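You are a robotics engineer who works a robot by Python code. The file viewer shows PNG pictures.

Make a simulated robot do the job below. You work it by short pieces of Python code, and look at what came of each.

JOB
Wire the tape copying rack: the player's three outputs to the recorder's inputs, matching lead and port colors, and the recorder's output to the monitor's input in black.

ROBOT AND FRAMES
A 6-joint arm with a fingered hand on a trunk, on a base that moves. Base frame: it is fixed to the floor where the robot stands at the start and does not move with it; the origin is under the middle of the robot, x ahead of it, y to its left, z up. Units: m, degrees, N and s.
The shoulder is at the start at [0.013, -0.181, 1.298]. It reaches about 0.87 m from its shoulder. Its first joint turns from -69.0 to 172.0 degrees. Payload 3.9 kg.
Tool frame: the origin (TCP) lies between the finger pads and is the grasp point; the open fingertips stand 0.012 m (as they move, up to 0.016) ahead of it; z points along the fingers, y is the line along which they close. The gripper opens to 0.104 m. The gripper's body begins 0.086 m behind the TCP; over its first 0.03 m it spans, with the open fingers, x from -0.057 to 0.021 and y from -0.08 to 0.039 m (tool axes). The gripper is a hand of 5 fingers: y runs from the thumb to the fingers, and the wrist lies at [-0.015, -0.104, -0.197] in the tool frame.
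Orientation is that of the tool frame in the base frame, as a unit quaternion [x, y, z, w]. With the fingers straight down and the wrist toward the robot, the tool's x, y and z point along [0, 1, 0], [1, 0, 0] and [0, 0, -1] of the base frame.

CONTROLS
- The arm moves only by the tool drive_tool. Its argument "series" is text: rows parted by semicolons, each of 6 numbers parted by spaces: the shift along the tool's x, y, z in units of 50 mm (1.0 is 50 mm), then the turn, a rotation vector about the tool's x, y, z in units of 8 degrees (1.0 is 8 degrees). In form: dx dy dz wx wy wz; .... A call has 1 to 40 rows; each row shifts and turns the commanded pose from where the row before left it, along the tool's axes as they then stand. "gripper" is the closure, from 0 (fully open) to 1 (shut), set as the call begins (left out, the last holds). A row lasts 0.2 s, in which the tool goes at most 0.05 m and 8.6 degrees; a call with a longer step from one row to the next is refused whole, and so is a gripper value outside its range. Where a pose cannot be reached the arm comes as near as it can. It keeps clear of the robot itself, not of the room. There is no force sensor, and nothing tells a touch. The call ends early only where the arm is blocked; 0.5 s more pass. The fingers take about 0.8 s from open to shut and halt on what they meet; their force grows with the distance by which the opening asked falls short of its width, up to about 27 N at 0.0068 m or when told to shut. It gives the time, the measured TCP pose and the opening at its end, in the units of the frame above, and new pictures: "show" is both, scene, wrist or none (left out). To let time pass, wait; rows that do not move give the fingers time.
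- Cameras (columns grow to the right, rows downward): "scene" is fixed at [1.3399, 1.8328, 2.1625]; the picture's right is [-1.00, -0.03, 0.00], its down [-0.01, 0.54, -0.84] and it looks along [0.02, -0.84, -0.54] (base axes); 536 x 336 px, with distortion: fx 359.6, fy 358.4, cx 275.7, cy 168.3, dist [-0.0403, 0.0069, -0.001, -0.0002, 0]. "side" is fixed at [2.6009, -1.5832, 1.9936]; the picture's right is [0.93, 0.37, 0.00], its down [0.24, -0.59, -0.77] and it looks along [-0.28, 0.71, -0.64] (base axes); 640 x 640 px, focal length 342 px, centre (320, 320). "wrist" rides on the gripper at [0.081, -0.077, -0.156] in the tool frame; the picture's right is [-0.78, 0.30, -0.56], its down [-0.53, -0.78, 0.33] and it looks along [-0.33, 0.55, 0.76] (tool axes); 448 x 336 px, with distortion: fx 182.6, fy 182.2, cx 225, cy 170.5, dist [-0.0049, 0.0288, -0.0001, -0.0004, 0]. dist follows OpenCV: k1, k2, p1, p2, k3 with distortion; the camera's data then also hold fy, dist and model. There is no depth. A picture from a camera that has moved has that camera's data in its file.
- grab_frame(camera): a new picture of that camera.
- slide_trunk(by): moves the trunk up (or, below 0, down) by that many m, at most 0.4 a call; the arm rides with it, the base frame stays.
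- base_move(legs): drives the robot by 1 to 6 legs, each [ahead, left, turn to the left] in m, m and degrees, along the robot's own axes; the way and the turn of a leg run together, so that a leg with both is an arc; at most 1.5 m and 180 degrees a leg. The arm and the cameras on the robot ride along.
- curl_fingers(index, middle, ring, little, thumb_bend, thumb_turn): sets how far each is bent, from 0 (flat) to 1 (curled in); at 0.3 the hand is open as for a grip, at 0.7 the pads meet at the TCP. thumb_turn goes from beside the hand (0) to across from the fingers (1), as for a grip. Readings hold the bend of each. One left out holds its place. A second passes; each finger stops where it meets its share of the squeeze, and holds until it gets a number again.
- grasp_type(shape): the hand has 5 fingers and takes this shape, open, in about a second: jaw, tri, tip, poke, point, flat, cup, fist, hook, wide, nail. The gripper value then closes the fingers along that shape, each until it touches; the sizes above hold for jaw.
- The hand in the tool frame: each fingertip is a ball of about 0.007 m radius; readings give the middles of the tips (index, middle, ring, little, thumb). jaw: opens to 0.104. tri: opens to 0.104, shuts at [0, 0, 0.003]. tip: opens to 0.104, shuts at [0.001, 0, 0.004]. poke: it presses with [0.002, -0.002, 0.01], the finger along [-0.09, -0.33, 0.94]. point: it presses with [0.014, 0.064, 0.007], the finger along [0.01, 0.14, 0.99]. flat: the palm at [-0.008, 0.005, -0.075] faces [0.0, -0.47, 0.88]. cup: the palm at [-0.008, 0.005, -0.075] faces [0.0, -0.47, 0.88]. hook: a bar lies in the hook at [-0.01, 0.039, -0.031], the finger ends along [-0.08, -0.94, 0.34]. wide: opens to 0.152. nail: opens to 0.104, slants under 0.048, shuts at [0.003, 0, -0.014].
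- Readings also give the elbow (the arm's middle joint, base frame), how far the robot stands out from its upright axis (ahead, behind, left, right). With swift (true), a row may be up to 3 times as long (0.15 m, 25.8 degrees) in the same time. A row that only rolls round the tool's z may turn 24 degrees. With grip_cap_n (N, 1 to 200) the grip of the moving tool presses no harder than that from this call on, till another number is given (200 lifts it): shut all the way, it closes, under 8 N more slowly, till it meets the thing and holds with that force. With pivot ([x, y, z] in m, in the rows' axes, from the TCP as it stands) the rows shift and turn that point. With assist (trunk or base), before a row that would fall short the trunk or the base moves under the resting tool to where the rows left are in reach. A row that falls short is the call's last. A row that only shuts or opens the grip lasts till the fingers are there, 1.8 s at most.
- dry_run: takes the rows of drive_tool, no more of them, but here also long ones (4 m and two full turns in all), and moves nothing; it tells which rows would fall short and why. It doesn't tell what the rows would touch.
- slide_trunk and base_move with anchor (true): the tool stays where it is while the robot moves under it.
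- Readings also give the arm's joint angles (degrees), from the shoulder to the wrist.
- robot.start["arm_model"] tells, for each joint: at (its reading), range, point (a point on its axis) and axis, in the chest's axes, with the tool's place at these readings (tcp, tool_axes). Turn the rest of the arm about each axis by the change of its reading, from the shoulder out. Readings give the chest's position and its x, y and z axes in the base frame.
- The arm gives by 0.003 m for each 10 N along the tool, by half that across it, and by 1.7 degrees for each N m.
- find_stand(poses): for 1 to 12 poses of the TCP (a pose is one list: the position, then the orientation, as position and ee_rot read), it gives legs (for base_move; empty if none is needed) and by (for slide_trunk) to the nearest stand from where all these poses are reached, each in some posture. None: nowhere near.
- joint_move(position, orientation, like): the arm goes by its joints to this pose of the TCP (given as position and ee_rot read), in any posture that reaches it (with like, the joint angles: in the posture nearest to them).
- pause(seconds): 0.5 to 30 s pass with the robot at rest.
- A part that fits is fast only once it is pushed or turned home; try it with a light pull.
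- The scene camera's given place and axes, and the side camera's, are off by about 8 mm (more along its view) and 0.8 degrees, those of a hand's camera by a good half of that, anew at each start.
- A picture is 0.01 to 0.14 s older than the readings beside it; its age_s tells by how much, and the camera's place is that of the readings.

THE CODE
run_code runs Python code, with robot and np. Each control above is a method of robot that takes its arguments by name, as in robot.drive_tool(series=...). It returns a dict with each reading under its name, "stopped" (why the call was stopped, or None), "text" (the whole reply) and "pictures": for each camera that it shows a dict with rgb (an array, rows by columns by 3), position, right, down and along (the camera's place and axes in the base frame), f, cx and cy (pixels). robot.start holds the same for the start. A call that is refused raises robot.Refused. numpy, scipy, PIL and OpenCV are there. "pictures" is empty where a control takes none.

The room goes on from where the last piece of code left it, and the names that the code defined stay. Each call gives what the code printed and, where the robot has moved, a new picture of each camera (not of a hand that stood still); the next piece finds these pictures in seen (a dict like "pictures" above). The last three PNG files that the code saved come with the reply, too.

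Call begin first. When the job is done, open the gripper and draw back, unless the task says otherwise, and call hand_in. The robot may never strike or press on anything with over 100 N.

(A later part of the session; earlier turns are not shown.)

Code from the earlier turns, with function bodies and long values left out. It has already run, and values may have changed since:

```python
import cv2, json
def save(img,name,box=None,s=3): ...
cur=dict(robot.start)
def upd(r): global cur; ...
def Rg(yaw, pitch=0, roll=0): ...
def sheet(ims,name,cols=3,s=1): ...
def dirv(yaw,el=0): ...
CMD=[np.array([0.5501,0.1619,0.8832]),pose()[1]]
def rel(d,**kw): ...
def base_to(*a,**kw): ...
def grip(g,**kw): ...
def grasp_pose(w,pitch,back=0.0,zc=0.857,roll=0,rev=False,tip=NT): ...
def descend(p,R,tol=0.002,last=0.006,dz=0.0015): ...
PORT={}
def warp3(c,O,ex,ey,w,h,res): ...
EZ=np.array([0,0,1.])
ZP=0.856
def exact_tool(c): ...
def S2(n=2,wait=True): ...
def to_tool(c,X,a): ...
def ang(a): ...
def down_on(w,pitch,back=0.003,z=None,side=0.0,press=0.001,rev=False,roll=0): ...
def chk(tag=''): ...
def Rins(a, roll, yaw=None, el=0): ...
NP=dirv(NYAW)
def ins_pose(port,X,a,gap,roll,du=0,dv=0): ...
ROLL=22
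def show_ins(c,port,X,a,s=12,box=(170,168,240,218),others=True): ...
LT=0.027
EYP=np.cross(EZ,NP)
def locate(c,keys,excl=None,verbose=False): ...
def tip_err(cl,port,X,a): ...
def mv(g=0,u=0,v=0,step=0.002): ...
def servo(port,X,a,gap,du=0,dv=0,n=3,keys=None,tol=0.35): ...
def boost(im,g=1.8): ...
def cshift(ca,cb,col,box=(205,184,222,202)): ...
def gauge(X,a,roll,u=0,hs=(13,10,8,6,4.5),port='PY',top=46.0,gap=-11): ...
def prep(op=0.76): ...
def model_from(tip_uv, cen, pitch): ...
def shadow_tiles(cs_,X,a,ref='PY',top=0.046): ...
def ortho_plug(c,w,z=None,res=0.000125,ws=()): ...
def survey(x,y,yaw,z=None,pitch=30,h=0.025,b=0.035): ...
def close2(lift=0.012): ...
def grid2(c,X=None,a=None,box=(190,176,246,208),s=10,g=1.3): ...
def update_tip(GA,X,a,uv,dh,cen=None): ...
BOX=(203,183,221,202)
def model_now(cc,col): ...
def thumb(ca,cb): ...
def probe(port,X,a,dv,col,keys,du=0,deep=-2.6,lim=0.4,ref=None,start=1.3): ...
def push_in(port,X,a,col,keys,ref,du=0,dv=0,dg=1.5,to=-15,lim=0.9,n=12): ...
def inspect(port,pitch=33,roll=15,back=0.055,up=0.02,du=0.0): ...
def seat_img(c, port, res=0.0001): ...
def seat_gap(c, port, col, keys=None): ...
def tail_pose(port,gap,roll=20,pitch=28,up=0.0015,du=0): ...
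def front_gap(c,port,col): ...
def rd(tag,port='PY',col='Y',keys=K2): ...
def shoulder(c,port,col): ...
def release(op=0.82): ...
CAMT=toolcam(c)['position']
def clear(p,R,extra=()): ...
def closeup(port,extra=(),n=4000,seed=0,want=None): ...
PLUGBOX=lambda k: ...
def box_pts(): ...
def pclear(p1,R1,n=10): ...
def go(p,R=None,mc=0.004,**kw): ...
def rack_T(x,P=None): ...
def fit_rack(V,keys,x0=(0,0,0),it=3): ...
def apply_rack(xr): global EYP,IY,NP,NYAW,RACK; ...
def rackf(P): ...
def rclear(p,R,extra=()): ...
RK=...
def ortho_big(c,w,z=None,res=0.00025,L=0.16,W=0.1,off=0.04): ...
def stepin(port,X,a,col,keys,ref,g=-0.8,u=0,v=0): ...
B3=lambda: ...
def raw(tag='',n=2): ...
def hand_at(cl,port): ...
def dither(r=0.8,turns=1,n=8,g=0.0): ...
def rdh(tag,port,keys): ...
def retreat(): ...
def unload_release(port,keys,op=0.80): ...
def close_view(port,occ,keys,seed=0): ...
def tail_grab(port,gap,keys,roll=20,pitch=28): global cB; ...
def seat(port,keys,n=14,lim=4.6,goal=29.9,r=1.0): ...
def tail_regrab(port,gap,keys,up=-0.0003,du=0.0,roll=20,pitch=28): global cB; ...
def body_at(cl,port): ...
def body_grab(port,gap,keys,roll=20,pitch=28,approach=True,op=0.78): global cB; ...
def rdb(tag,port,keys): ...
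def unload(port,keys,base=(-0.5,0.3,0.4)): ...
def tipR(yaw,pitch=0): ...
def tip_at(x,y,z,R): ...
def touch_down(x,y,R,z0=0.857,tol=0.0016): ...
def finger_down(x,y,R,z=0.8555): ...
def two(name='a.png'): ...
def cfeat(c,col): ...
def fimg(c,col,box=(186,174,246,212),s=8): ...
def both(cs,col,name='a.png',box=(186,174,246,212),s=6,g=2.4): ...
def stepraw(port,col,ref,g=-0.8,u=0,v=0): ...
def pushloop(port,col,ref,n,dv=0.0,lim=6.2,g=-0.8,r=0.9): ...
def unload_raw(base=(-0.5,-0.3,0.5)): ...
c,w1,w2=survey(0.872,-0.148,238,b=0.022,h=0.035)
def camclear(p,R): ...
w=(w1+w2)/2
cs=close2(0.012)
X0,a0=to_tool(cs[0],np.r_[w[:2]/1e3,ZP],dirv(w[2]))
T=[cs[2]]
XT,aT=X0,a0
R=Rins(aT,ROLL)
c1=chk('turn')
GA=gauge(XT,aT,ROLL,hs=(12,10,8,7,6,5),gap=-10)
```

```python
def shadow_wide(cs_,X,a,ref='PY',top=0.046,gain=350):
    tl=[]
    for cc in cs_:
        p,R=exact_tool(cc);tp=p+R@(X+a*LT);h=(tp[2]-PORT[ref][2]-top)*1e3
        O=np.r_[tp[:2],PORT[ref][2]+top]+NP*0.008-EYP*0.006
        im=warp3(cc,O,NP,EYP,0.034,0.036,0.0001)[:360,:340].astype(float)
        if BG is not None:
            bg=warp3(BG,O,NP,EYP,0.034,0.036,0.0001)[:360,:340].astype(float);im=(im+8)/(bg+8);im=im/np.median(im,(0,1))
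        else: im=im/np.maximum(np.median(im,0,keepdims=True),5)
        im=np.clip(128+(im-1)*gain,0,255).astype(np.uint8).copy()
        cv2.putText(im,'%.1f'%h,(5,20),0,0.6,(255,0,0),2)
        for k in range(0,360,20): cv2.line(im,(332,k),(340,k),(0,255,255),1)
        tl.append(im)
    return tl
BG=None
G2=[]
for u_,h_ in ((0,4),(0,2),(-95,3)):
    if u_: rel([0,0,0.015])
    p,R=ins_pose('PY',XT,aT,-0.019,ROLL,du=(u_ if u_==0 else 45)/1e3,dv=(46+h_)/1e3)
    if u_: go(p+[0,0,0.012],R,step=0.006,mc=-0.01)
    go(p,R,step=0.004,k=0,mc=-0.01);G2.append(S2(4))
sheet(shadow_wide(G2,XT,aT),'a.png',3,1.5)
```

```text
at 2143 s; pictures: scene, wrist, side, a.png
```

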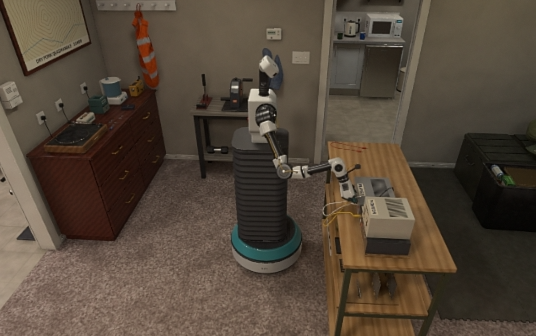

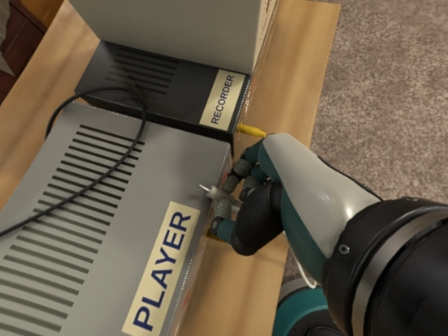

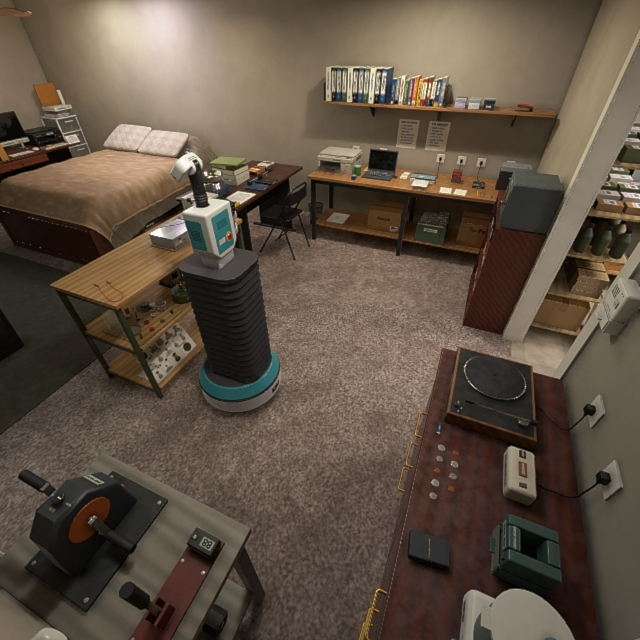

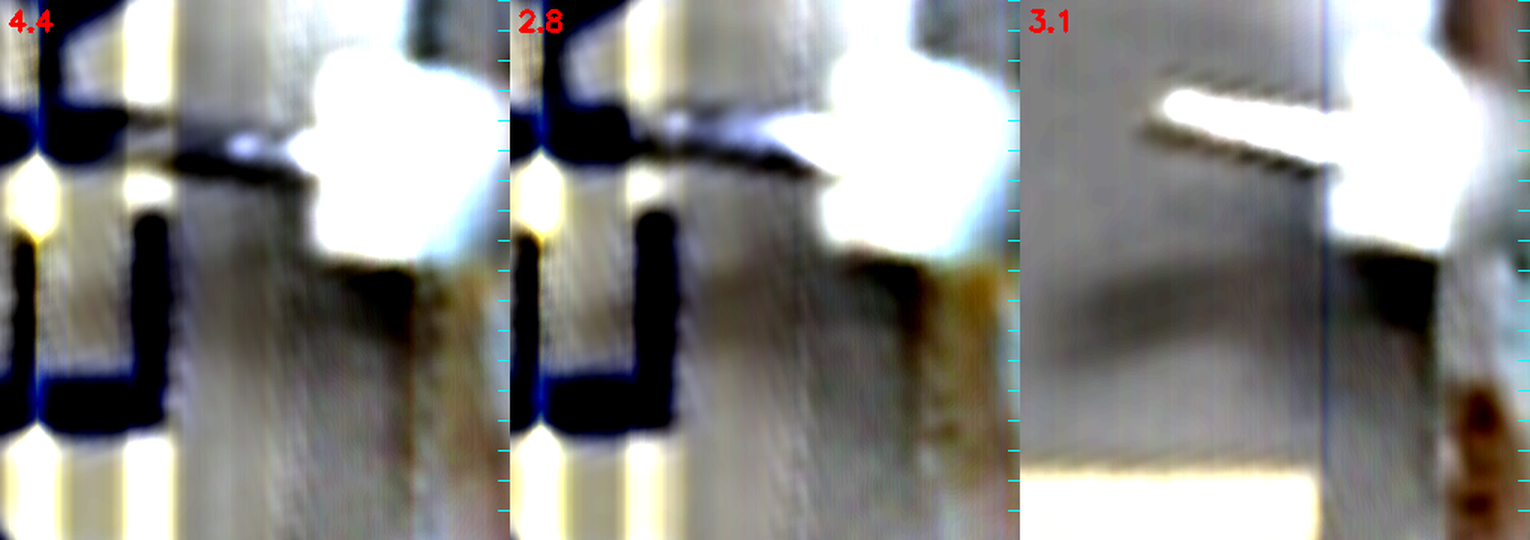

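```python
rel([0.01,0,0.03],step=0.006);chk('up')
go(np.array([0.955,0.175,0.985]),Rins(aT,ROLL),step=0.008)
base_to(1.43,-0.46,180);chk('base')
go(np.array([0.93,-0.09,0.975]),Rg(215,25,8),step=0.008,astep=2.5);chk('turn')
base_to(1.43,-0.51,180)
wt=np.array([895,-150,238.0])
p,R=grasp_pose(wt,20,zc=ZP+0.02,back=0.004)
go(p,R,step=0.008,astep=3);chk('over')
p,R=grasp_pose(wt,20,zc=ZP+0.003,back=0.004)
descend(p,R)
release(0.76);upd(robot.pause(seconds=0.5))
rel([0,0,0.02]);prep(0.76)
c,w1,w2=survey(wt[0]/1e3,wt[1]/1e3,wt[2],b=0.03,h=0.03)
sheet([ortho_plug(c,w1,ws=(w2,))],'a.png',1,1.5)
```

```text
up 2144.7 0.0077
base [1.4264, -0.4622, 179.4] tcp [0.9155, -0.0074, 0.9843]
base 2149.8 0.0077
turn 2154.0 0.0077
base [1.4284, -0.5065, -179.6] tcp [0.9274, -0.1463, 0.9778]
over 2159.9 0.0077
down, err 0.0012
chroma [ 892.2646 -150.2083  233.8718] shade [ 892.2285 -150.0886  234.9619]
at 2169 s; pictures: scene, wrist, side, a.png
```

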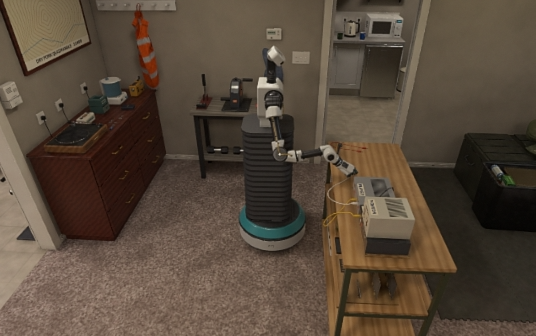

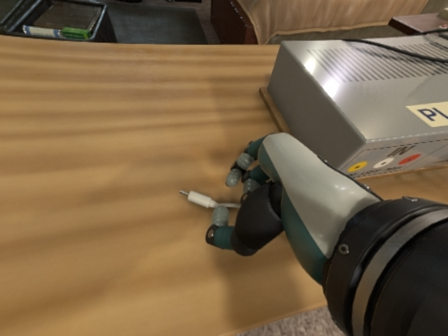

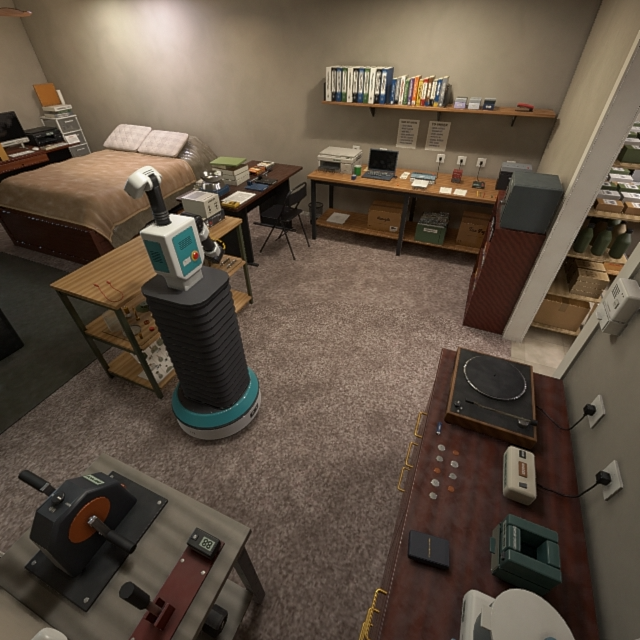

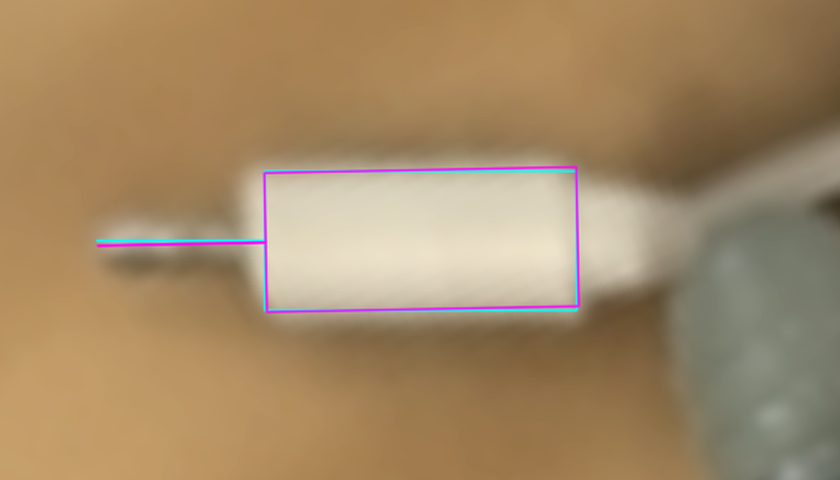

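```python
w=(w1+w2)/2
c0,dz=down_on(w,29.5,back=0.0045,side=0.0003)
cs=close2(0.012)
X0,a0=to_tool(cs[0],np.r_[w[:2]/1e3,ZP],dirv(w[2]));print(X0*1e3,ang(a0))
sheet([grid2(cs[0],X0,a0),grid2(cs[2],X0,a0)],'b.png',2,1.3)
```

```text
down, err 0.0009
pitch 29.5 tip z above axis 0.0027
width 0.0048 0.0048 [0.0038, 0.0087, -0.013] [0.0026, -0.013, -0.0154]
[  5.0996  -1.0996 -10.2089] (np.float64(29.32), np.float64(0.07))
at 2180 s; pictures: scene, wrist, side, b.png
```

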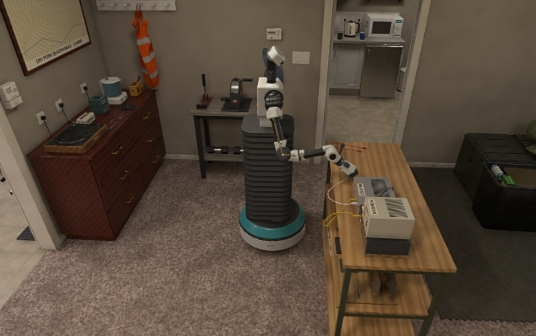

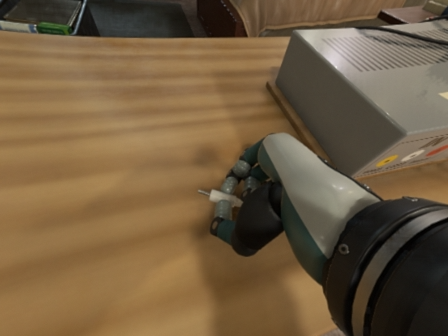

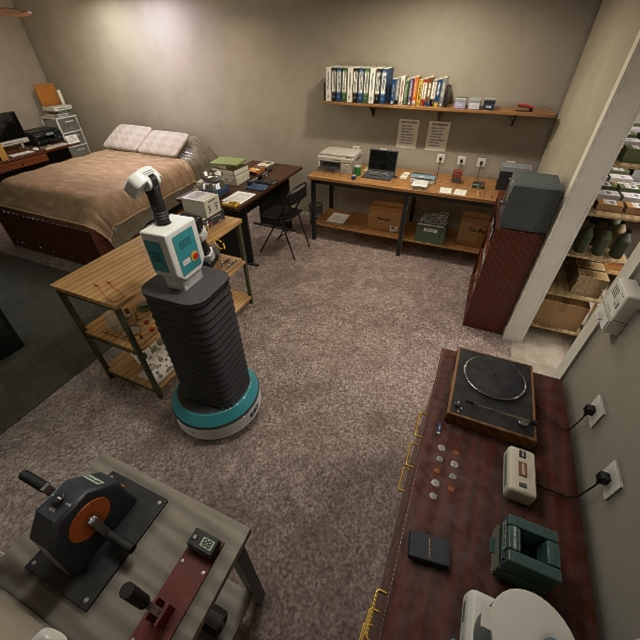

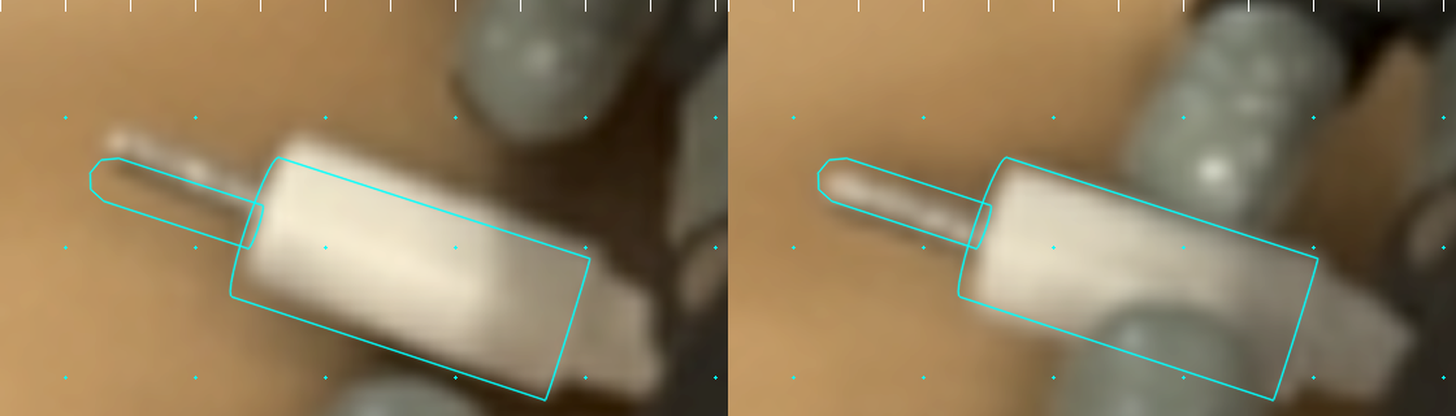

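```python
T=[cs[2]]
uvT=(197.5,189.8)
XT,aT=model_from(uvT,np.array([0.0040,-0.0009,-0.0118]),26);print(XT*1e3,ang(aT))
go(CMD[0]+[0.02,0.0,0.05],step=0.008);c1=chk('up')
R=Rins(aT,ROLL)
go(np.array([0.93,-0.10,0.985]),Rg(212,28,10),step=0.008,astep=2.5);c1=chk('turn')
base_to(1.44,-0.46,180)
go(np.array([0.92,-0.005,0.985]),R,step=0.008,astep=2.5);chk('turn')
base_to(1.47,-0.28,180);chk('base')
GA=gauge(XT,aT,ROLL,hs=(12,10,8,7,6,5),gap=-10)
sheet(shadow_tiles(GA,XT,aT),'a.png',6,1.5)
sheet([grid2(x,XT,aT) for x in (T[0],T[-1],GA[0],GA[-1])],'b.png',2)
```

```text
len 27.500217324636452 (np.float64(26.0), np.float64(-3.55))
[  4.4487  -0.931  -11.5811] (np.float64(26.0), np.float64(-3.55))
up 2181.9 0.0046
turn 2185.3 0.0046
base [1.4426, -0.4624, -179.7] tcp [0.9421, -0.0519, 0.9856]
turn 2191.8 0.0046
base [1.4687, -0.2818, -179.9] tcp [0.9467, 0.1759, 0.9866]
base 2195.6 0.0046
at 2204 s; pictures: scene, wrist, side, a.png, b.png
```

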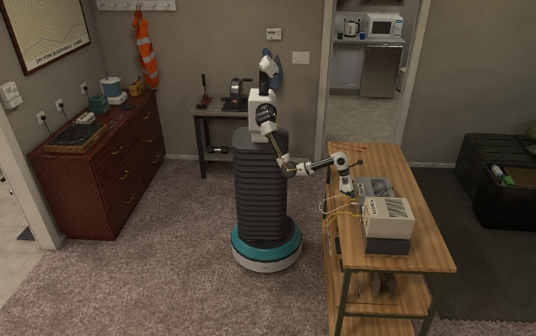

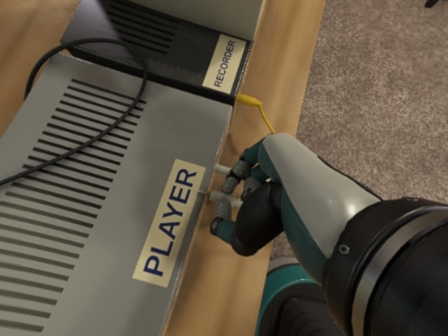

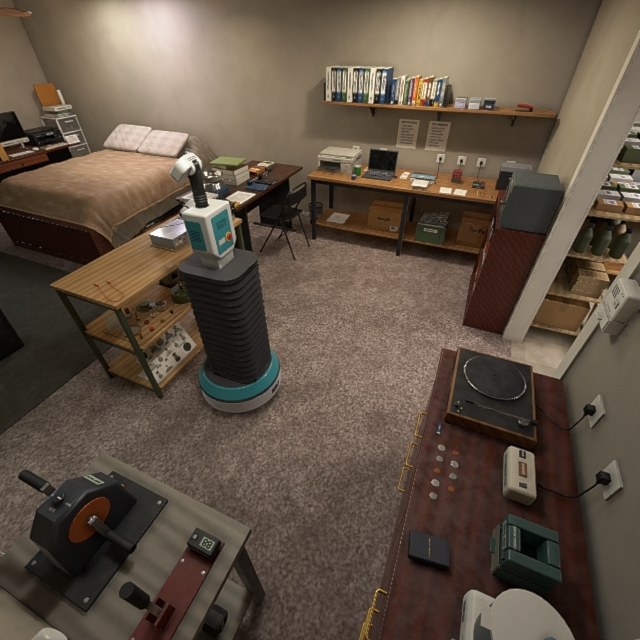

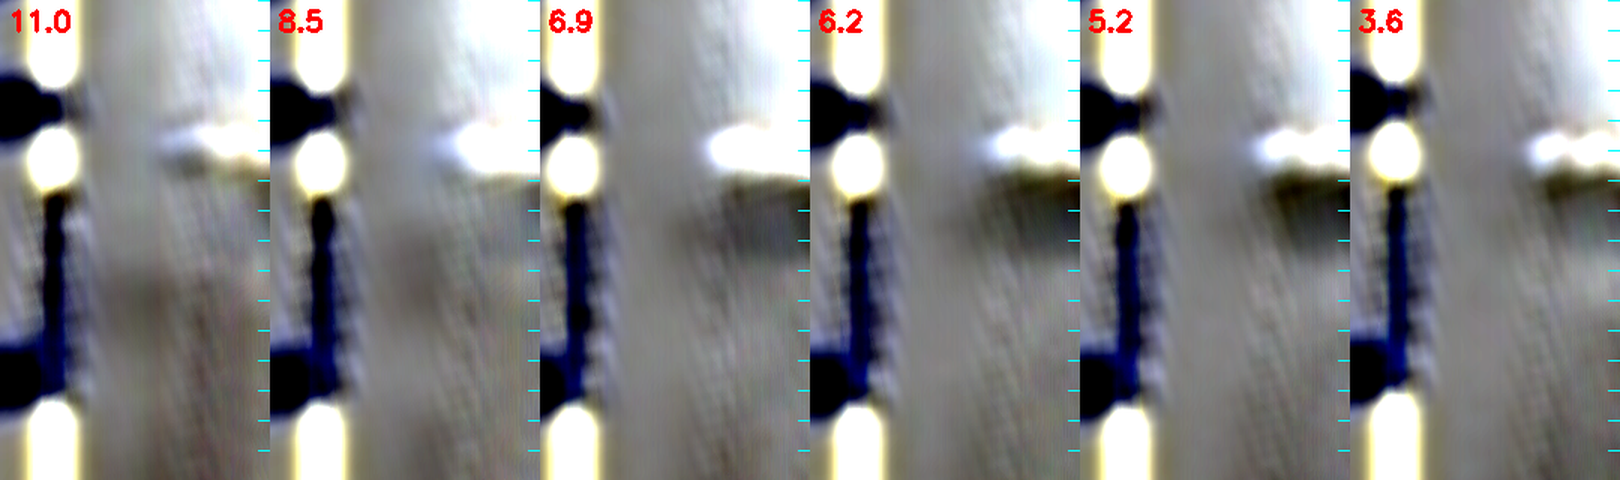

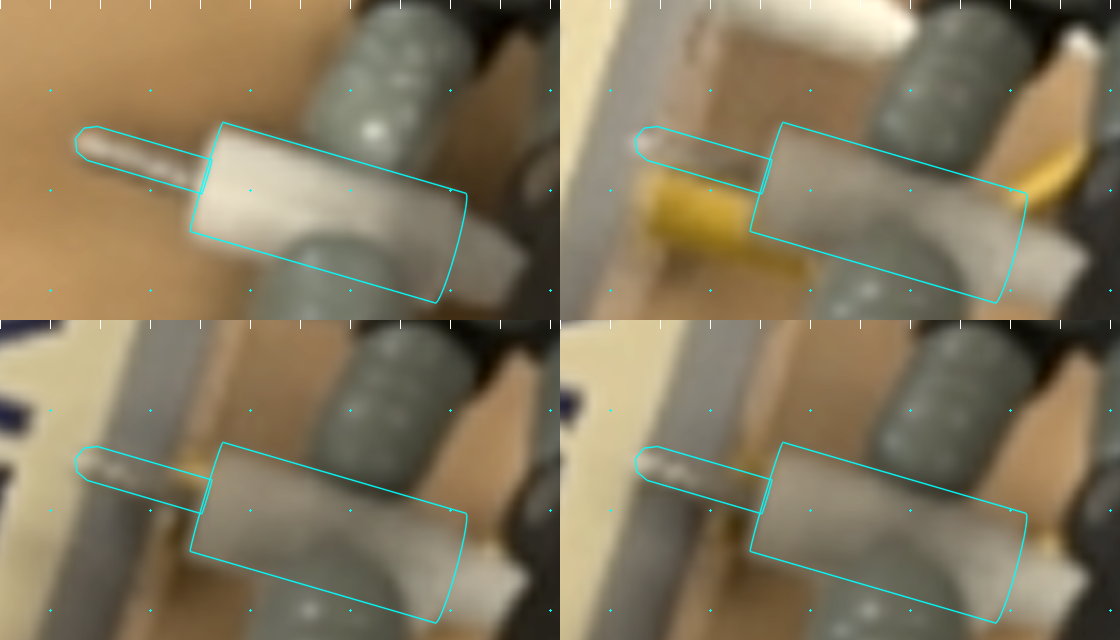

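```python
X,a=update_tip(GA,XT,aT,(197.6,190.0),-1.7,cen=XT-aT*0.0003)
rel([0.0,0,0.014]);mv(35,0,0,step=0.008)
base_to(1.48,-0.10,180)
p,R=ins_pose('RW',X,a,0.016,ROLL)
print(camclear(*ins_pose('RW',X,a,-0.016,ROLL)))
go(p+[0.004,0,0.05],R,step=0.008,astep=2.5)
c1=chk('above')
go(p+[0,0,0.010],R,step=0.006);c2=chk('near')
go(p,R,step=0.004)
KQ=['PR','RR','MI','RW']
cl=servo('RW',X,a,8,keys=KQ);ref=cl
locate(S2(2),KQ,verbose=True)
save(boost(show_ins(cl,'RW',X,a,s=9,box=(160,150,270,240)),1.6),'a.png',None,1)
```

```text
tip [28.0218 -2.0254  1.6968] len 27.37693722059125 (np.float64(29.35), np.float64(-2.33))
base [1.4794, -0.1067, 179.7] tcp [0.9832, 0.3547, 0.9494]
(np.float64(0.029569359164130324), array([0.0166, 0.1697, 1.0845]))
above 2210.7 0.0046
near 2213.0 0.0046
tip gap,u,v [16.73 -0.46  0.57]
tip gap,u,v [ 7.39  0.41 -0.4 ]
tip gap,u,v [ 7.46  0.52 -0.45]
tip gap,u,v [7.74 0.56 0.71]
corr [-0.31 -0.66  0.31 -0.08 -0.69  0.58] {'PR': [-0.0, 0.05], 'RR': [0.23, -0.1], 'MI': [-0.09, 0.04], 'RW': [-0.01, -0.03]}
at 2219 s; pictures: scene, wrist, side, a.png
```

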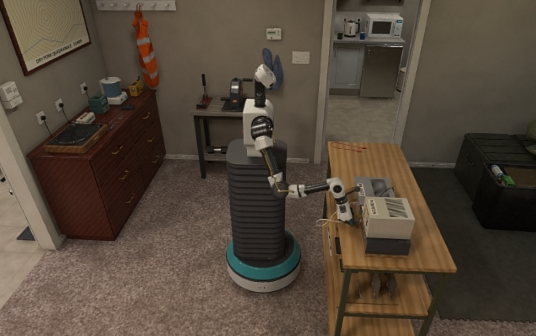

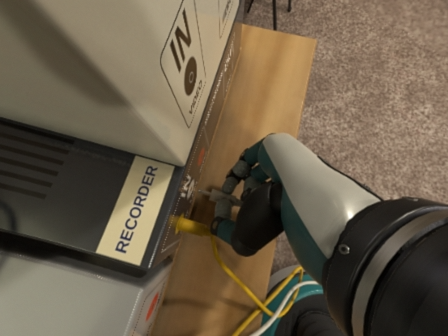

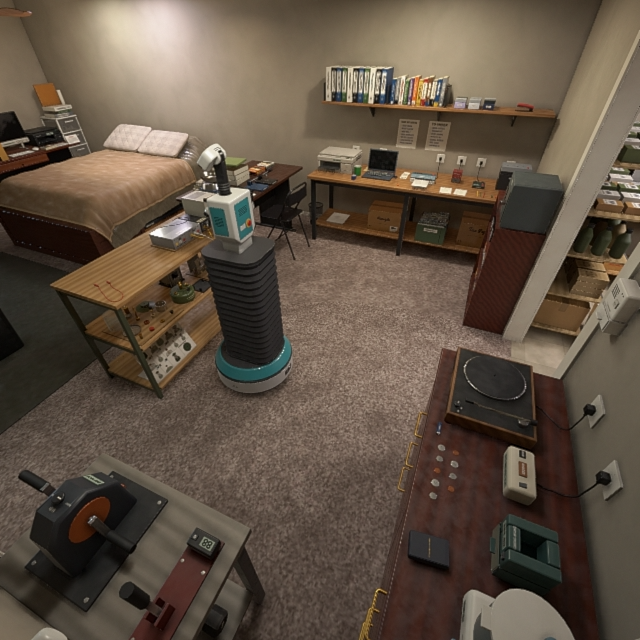

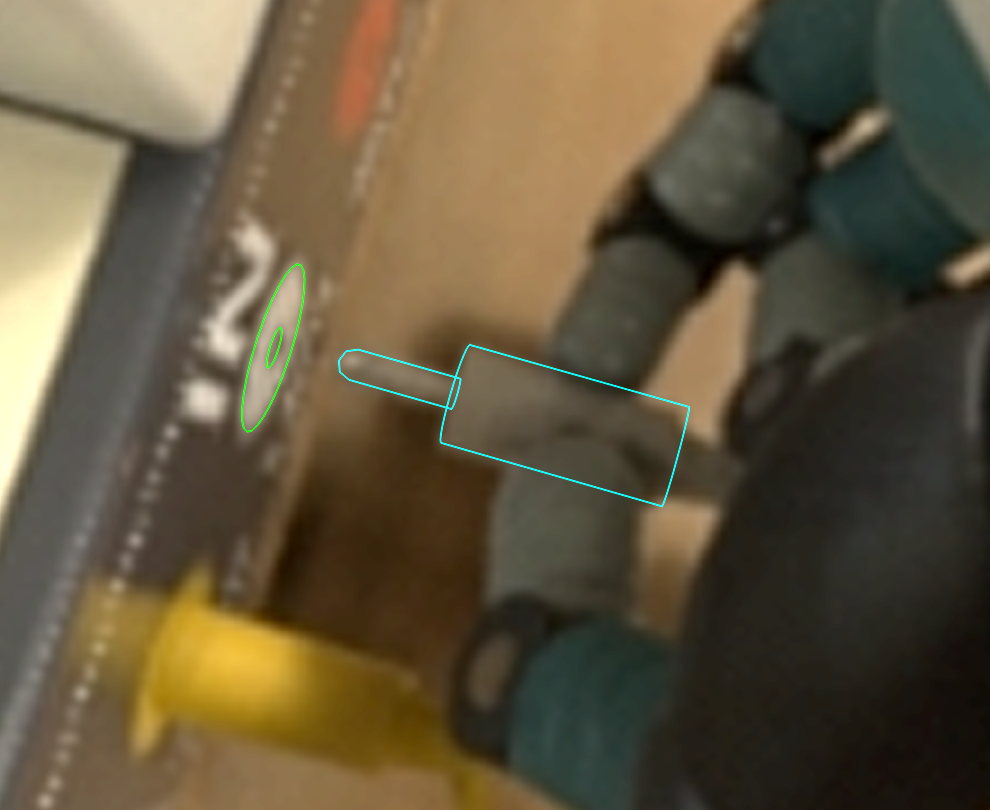

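```python
KQ=['PR','RR','MI']
ok,out=probe('RW',X,a,0.2,'W',KQ,ref=ref,deep=-3.2,lim=0.7)
print(ok)
both([ref,out[-4],out[-2],out[-1]],'W')
```

```text
pre  [1.61 0.07 0.41] plug [ 0.34 -0.27] thumb [ 0.2  -0.15]
  hand [0.78 0.04 0.2 ] plug [ 0.17 -0.21] thumb [ 0.2 -0.2]
  hand [-0.04  0.13  0.22] plug [ 0.26 -0.18] thumb [ 0.2  -0.15]
  hand [-0.65 -0.73  0.01] plug [0.36 0.  ] thumb [ 0.35 -0.15]
  hand [-1.19  0.11 -0.14] plug [ 0.39 -0.25] thumb [ 0.4  -0.15]
  hand [-2.12 -0.74  0.35] plug [0.35 0.41] thumb [0.4 0. ]
  hand [-2.61 -0.78  0.54] plug [0.6  0.28] thumb [0.15 0.4 ]
  hand [-3.76  0.43 -0.33] plug [ 1.09 -0.15] thumb [0.55 0.3 ]
False
at 2228 s; pictures: scene, wrist, side, a.png
```

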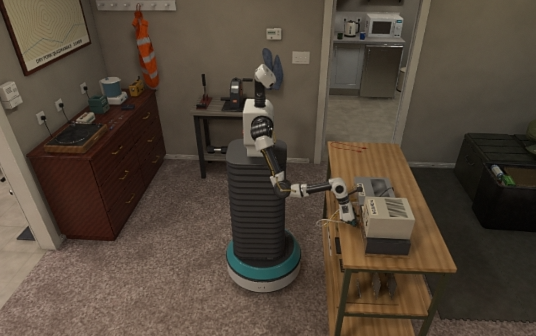

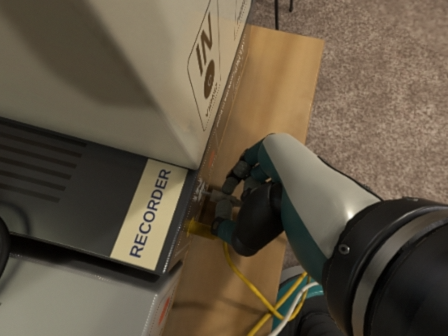

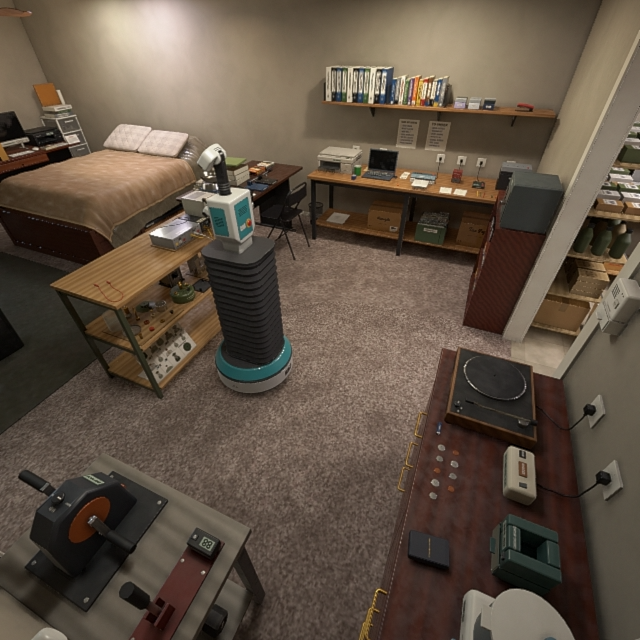

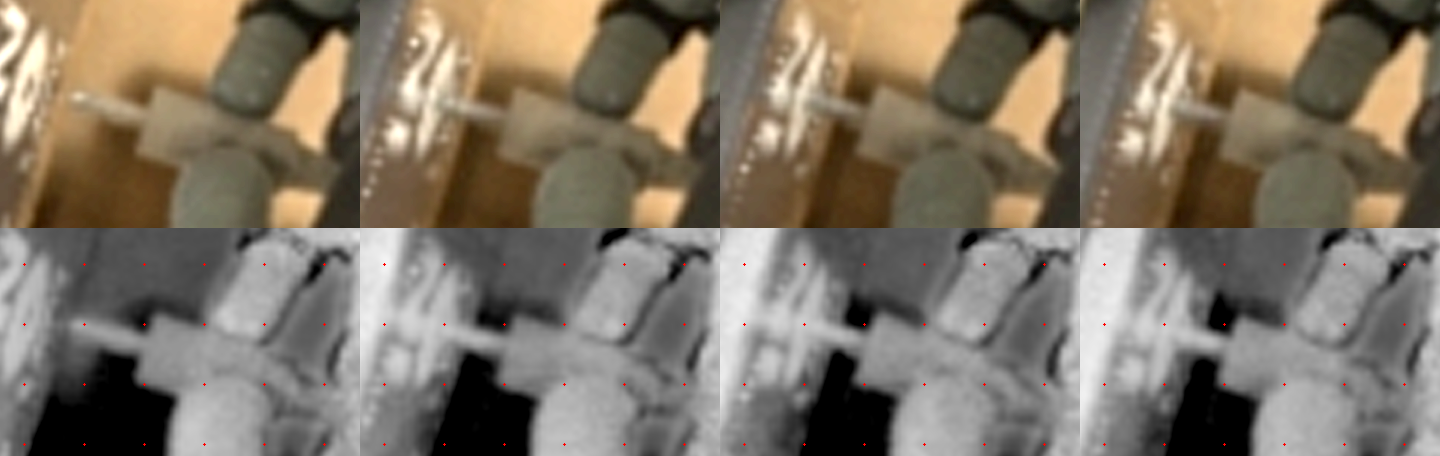

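```python
o3=pushloop('RW','W',ref,3,dv=0.1,r=0.6)
both([out[-1]]+o3,'W')
```

```text
hand [-3.3  1.5 -0.4] cmd-hand [-0.9 -1.7  0.5] plug [ 1.07 -0.47] thumb [0.  0.5] 0.0039
  hand [-4.4  2.6  0.2] cmd-hand [-0.6 -2.8 -0. ] plug [ 1.48 -0.97] thumb [-0.15  0.55] 0.0039
  hand [-5.5  2.4  1.3] cmd-hand [-0.3 -2.6 -0.9] plug [ 1.86 -0.66] thumb [0.1 0.6] 0.0039
at 2241 s; pictures: scene, wrist, side, a.png
```

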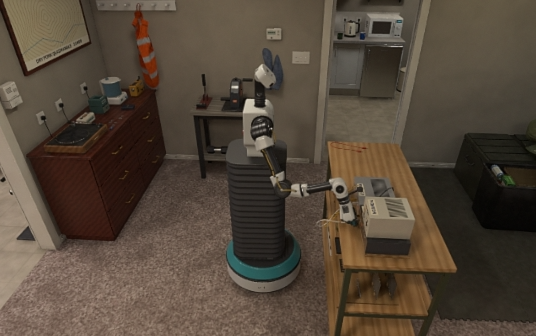

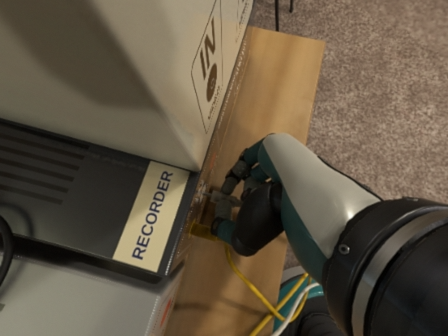

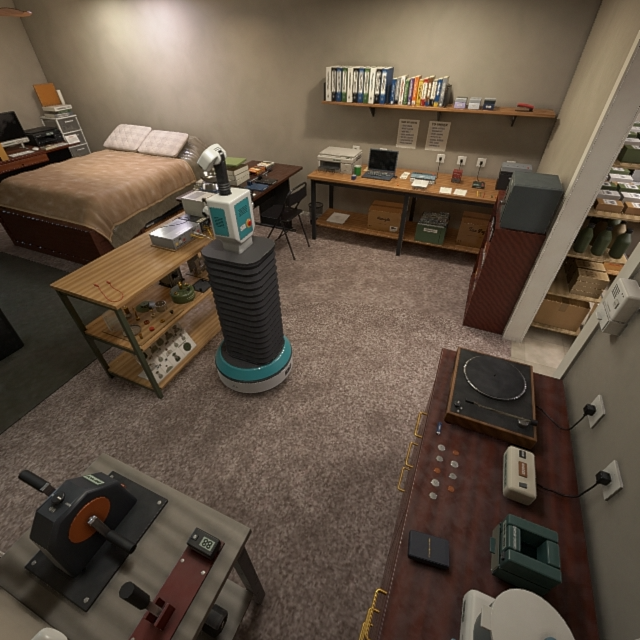

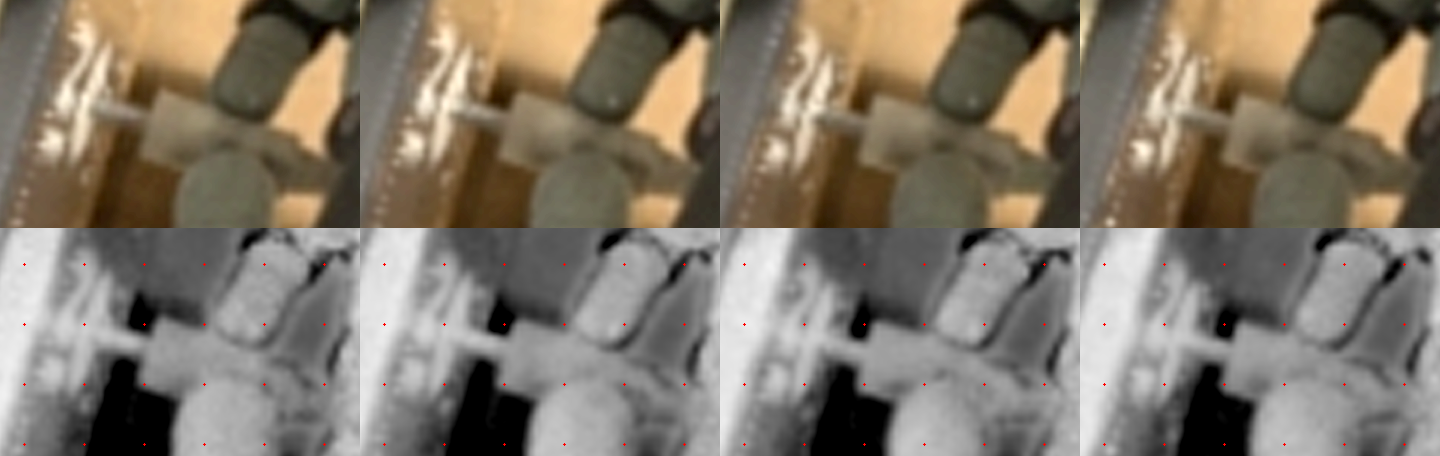

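```python
def loc(tag,port,keys,col,ref):
    cr=S2(3);cl=locate(cr,keys);e=tip_err(cl,port,X,a)
    print(tag,'hand',e.round(2),'raw',tip_err(cr,port,X,a).round(1),'cmd-hand',((CMD[0]-exact_tool(cl)[0])@B3()*1e3).round(1),'plug',cshift(ref,cl,col,BOX).round(2),'thumb',thumb(ref,cl).round(2),cur['gripper_width']);return cl,e
cl,e=loc('now','RW',KQ,'W',ref);o=[cl]
for i in range(2):
    mv(0,0.7*(0.2-e[1]),0);cl,e=loc('fix','RW',KQ,'W',ref);o.append(cl)
both(o,'W')
```

```text
now hand [-5.68  1.62  0.34] raw [-5.5  2.4  1.3] cmd-hand [-0.1 -1.8 -0. ] plug [ 1.8  -0.62] thumb [0.1 0.6] 0.0039
fix hand [-5.47  0.9   0.81] raw [-4.9  1.2  1.2] cmd-hand [-0.4 -2.1 -0.6] plug [ 1.88 -0.39] thumb [0.  0.6] 0.0038
fix hand [-5.48  0.86  0.79] raw [-4.9  1.1  1.2] cmd-hand [-0.4 -2.5 -0.5] plug [ 1.75 -0.27] thumb [0.   0.55] 0.0038
at 2244 s; pictures: scene, wrist, side, a.png
```

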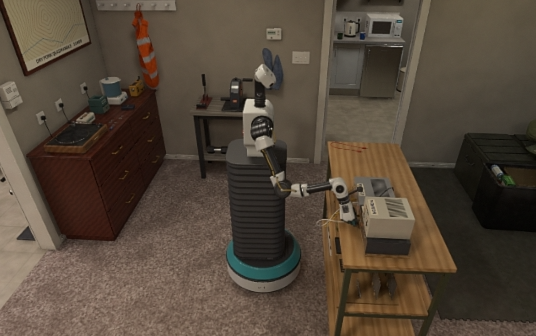

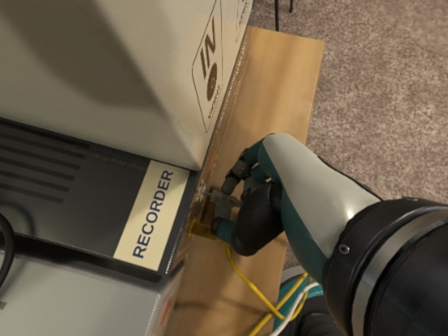

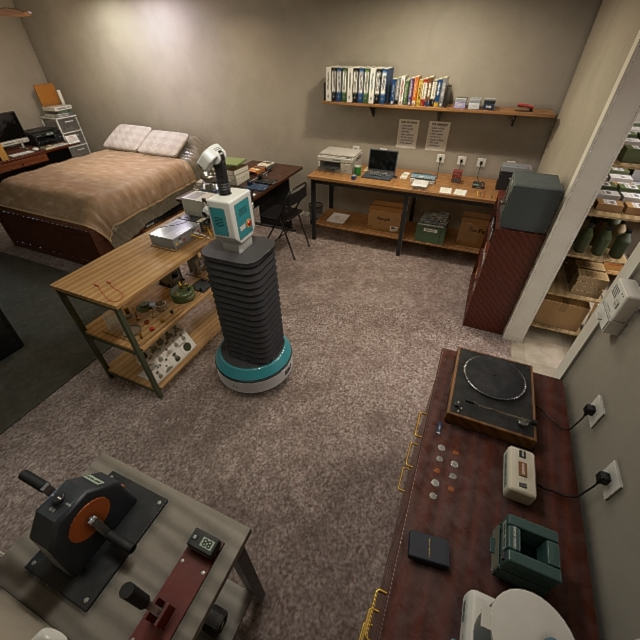

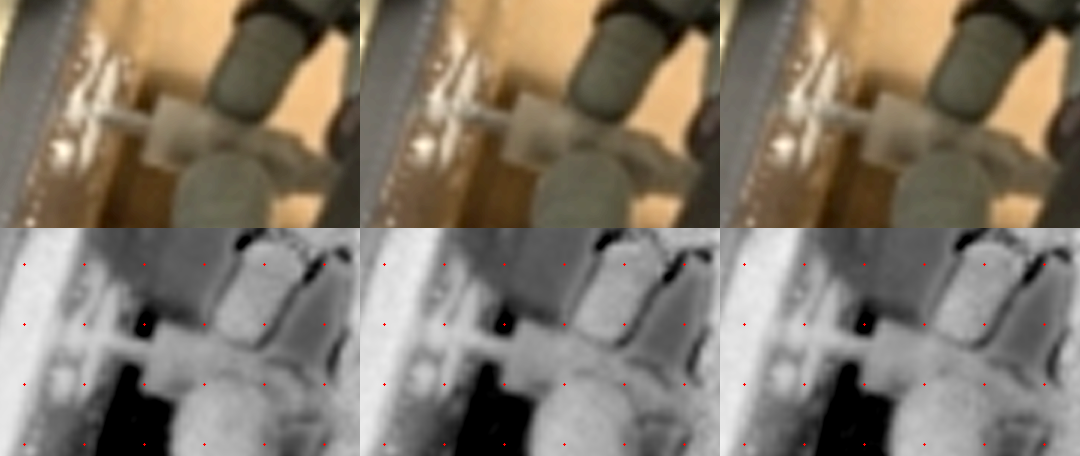

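```python
def pushloop2(port,col,ref,keys,n,dv=0.0,lim=6.2,g=-0.8,r=0.9,ut=0.3):
    out=[]
    for i in range(n):
        if dv: mv(0,0,dv)
        dither(r,2,8,g)
        try: cl,e=loc(' ',port,keys,col,ref)
        except Exception: cl=S2(2);e=tip_err(cl,port,X,a);print('raw',e.round(1))
        out.append(cl);d=(CMD[0]-exact_tool(cl)[0])@B3()*1e3
        if d[0]<-lim or cur['gripper_width']<0.002: break
        if abs(e[1]-ut)>0.9: mv(0,0.4*(ut-e[1]),0)
    return out
grip(1.0,grip_cap_n=12);upd(robot.pause(seconds=0.5))
o3=pushloop2('RW','W',ref,KQ,2,dv=0.15,r=0.7)
grip(1.0,grip_cap_n=22);upd(robot.pause(seconds=0.5))
o3+=pushloop2('RW','W',ref,KQ,4,dv=0.3)
both([o3[0],o3[2],o3[3],o3[-1]],'W')
```

```text
hand [-7.    0.09  0.71] raw [-6.7  1.3  0.8] cmd-hand [ 0.4 -1.8 -0.3] plug [2.09 0.35] thumb [-0.4   0.25] 0.0039
  hand [-8.11  0.3   0.7 ] raw [-7.7  0.5  1. ] cmd-hand [ 0.7 -2.  -0.1] plug [2.23 0.39] thumb [-0.05  0.5 ] 0.0039
  hand [-8.37 -0.16  0.9 ] raw [-8.   0.2  1. ] cmd-hand [ 0.1 -1.5 -0. ] plug [2.16 0.99] thumb [-0.3   0.35] 0.0034
  hand [-9.23  0.02  0.56] raw [-8.9  0.1  1. ] cmd-hand [ 0.2 -1.7  0.6] plug [3.02 1.09] thumb [0.2  0.25] 0.004
  hand [-9.36 -0.1   0.64] raw [-8.7  1.5  1.2] cmd-hand [-0.5 -1.6  0.8] plug [2.97 1.44] thumb [0.2  0.35] 0.004
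  hand [-9.4  -0.2   0.69] raw [-8.7  1.2  1.4] cmd-hand [-1.3 -1.5  1. ] plug [2.78 0.81] thumb [0.05 0.1 ] 0.0034
at 2274 s; pictures: scene, wrist, side, a.png
```

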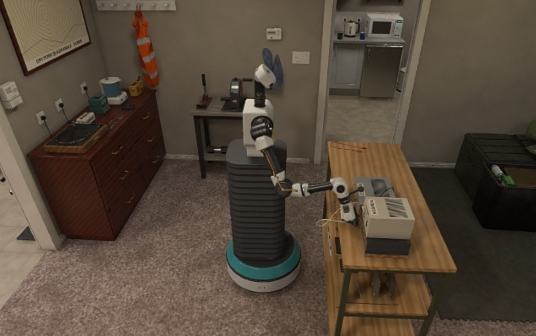

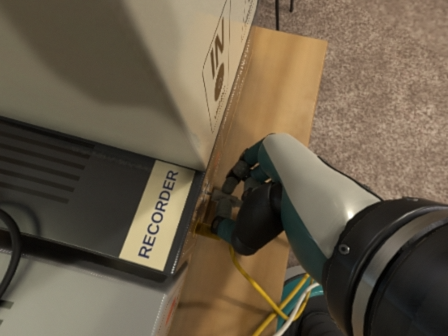

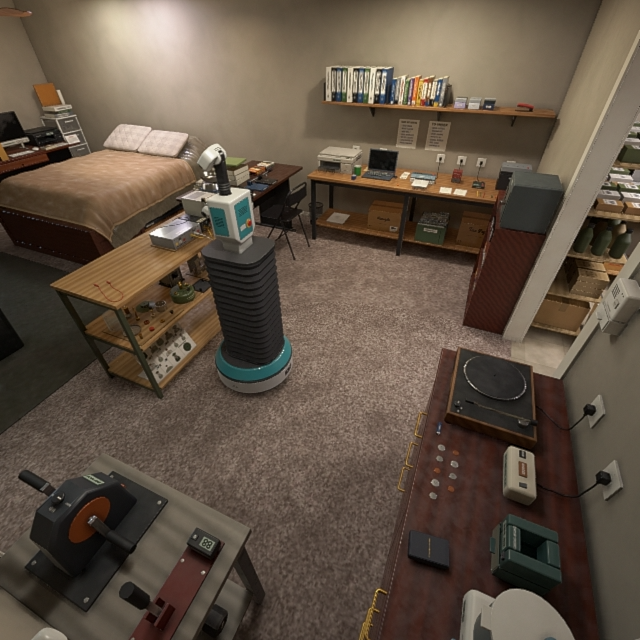

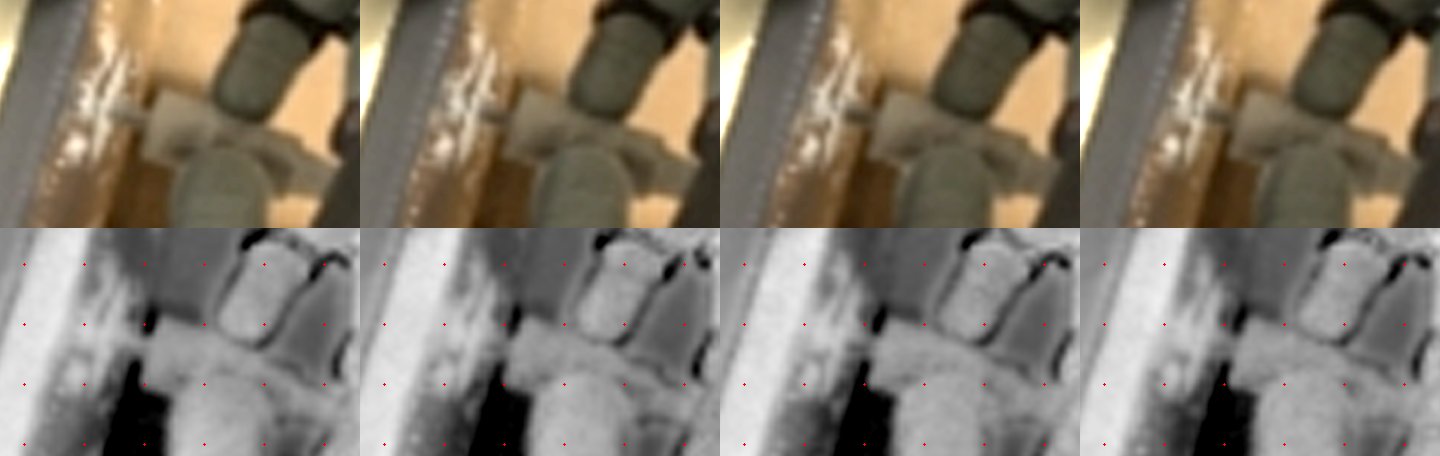

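```python
o4=pushloop2('RW','W',ref,KQ,4,dv=0.3,lim=5.2,ut=0.0)
o4+=pushloop2('RW','W',ref,KQ,3,dv=0.1,lim=5.2,ut=0.0)
both([o4[0],o4[3],o4[-2],o4[-1]],'W')
```

```text
hand [-9.68 -0.08  0.48] raw [-9.   0.5  1.2] cmd-hand [-1.8 -1.5  1.5] plug [2.81 1.08] thumb [0.2 0.3] 0.0039
  hand [-10.62  -0.06   0.81] raw [-10.8   0.7   1.5] cmd-hand [-1.6 -1.6  1.5] plug [3.56 2.08] thumb [0.35 0.45] 0.0036
  hand [-11.25   0.02   0.65] raw [-10.3   0.6  -0.1] cmd-hand [-1.8 -1.6  1.9] plug [3.66 1.74] thumb [-0.05  0.5 ] 0.0037
  hand [-11.61  -0.3    0.89] raw [-10.7   0.4  -0. ] cmd-hand [-2.3 -1.3  2. ] plug [3.45 2.46] thumb [0.  0.5] 0.0041
  hand [-12.78  -0.2    0.88] raw [-12.8  -0.2   0.6] cmd-hand [-1.9 -1.4  2.1] plug [3.71 1.55] thumb [0.05 0.4 ] 0.0039
  hand [-13.15  -1.65   2.77] raw [-12.9  -0.6   0.8] cmd-hand [-2.3  0.1  0.3] plug [3.66 1.74] thumb [-0.1   0.35] 0.004
  hand [-14.62  -0.15   0.87] raw [-14.6  -0.3   1.3] cmd-hand [-1.6 -0.8  2.3] plug [3.95 0.74] thumb [-0.2  0.4] 0.004
at 2305 s; pictures: scene, wrist, side, a.png
```

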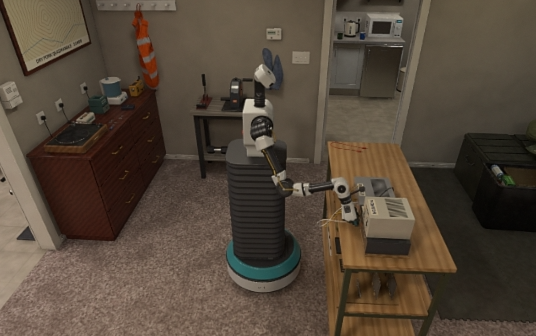

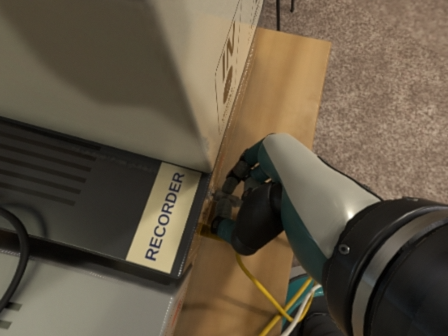

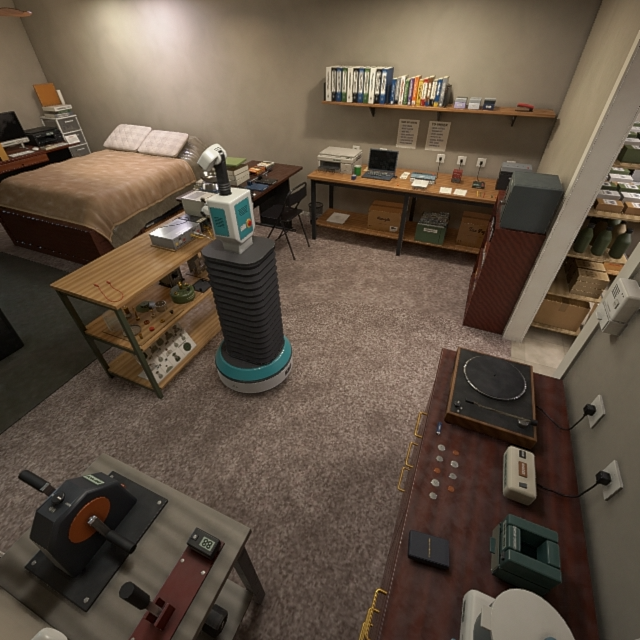

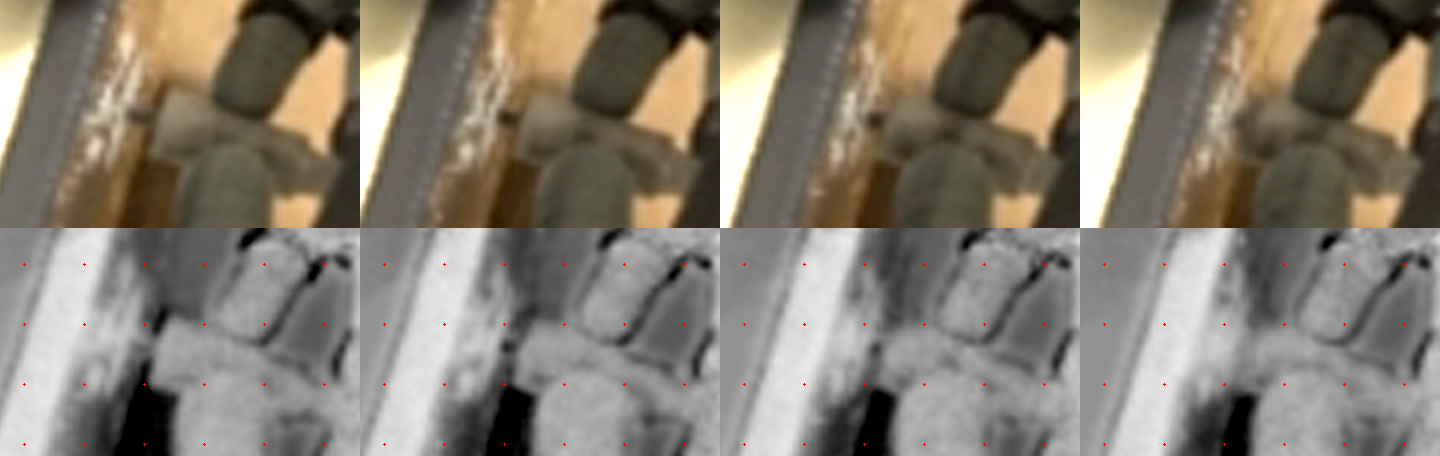

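```python
o5=pushloop('RW','W',ref,8,dv=0.0,lim=3.5,r=0.8)
unload_raw(base=(0.3,-1.2,0.3))
release(0.80);upd(robot.pause(seconds=0.5));c1=S2(2)
retreat();prep(0.8)
cl,ims=close_view('RW',['RY','PY','PW','RW'],['RR','MI'])
ims=[cv2.resize(i,(560,320)) for i in ims]
sheet(ims,'a.png',2,1.3)
both([o5[0],o5[-2],o5[-1],c1],'W','b.png')
```

```text
hand [-15.2   0.1   0.2] cmd-hand [-1.8 -1.   3. ] plug [4.09 0.26] thumb [0.  0.4] 0.004
  hand [-16.2  -0.7   0.9] cmd-hand [-1.6 -0.2  2.3] plug [3.95 0.74] thumb [0.2  0.65] 0.004
  hand [-16.4  -0.6   0.9] cmd-hand [-2.2 -0.3  2.3] plug [3.53 2.18] thumb [0.1 0.5] 0.004
  hand [-16.5  -0.7   1. ] cmd-hand [-2.9 -0.2  2.3] plug [4.12 0.16] thumb [0.25 0.45] 0.0041
  hand [-16.4   0.3   0.8] cmd-hand [-3.8 -1.2  2.4] plug [4.01 0.54] thumb [0.25 0.35] 0.0042
0.072 (np.float64(89.30533305005781), np.float64(308.9437393299122)) 0.025
at 2340 s; pictures: scene, wrist, side, a.png, b.png
```

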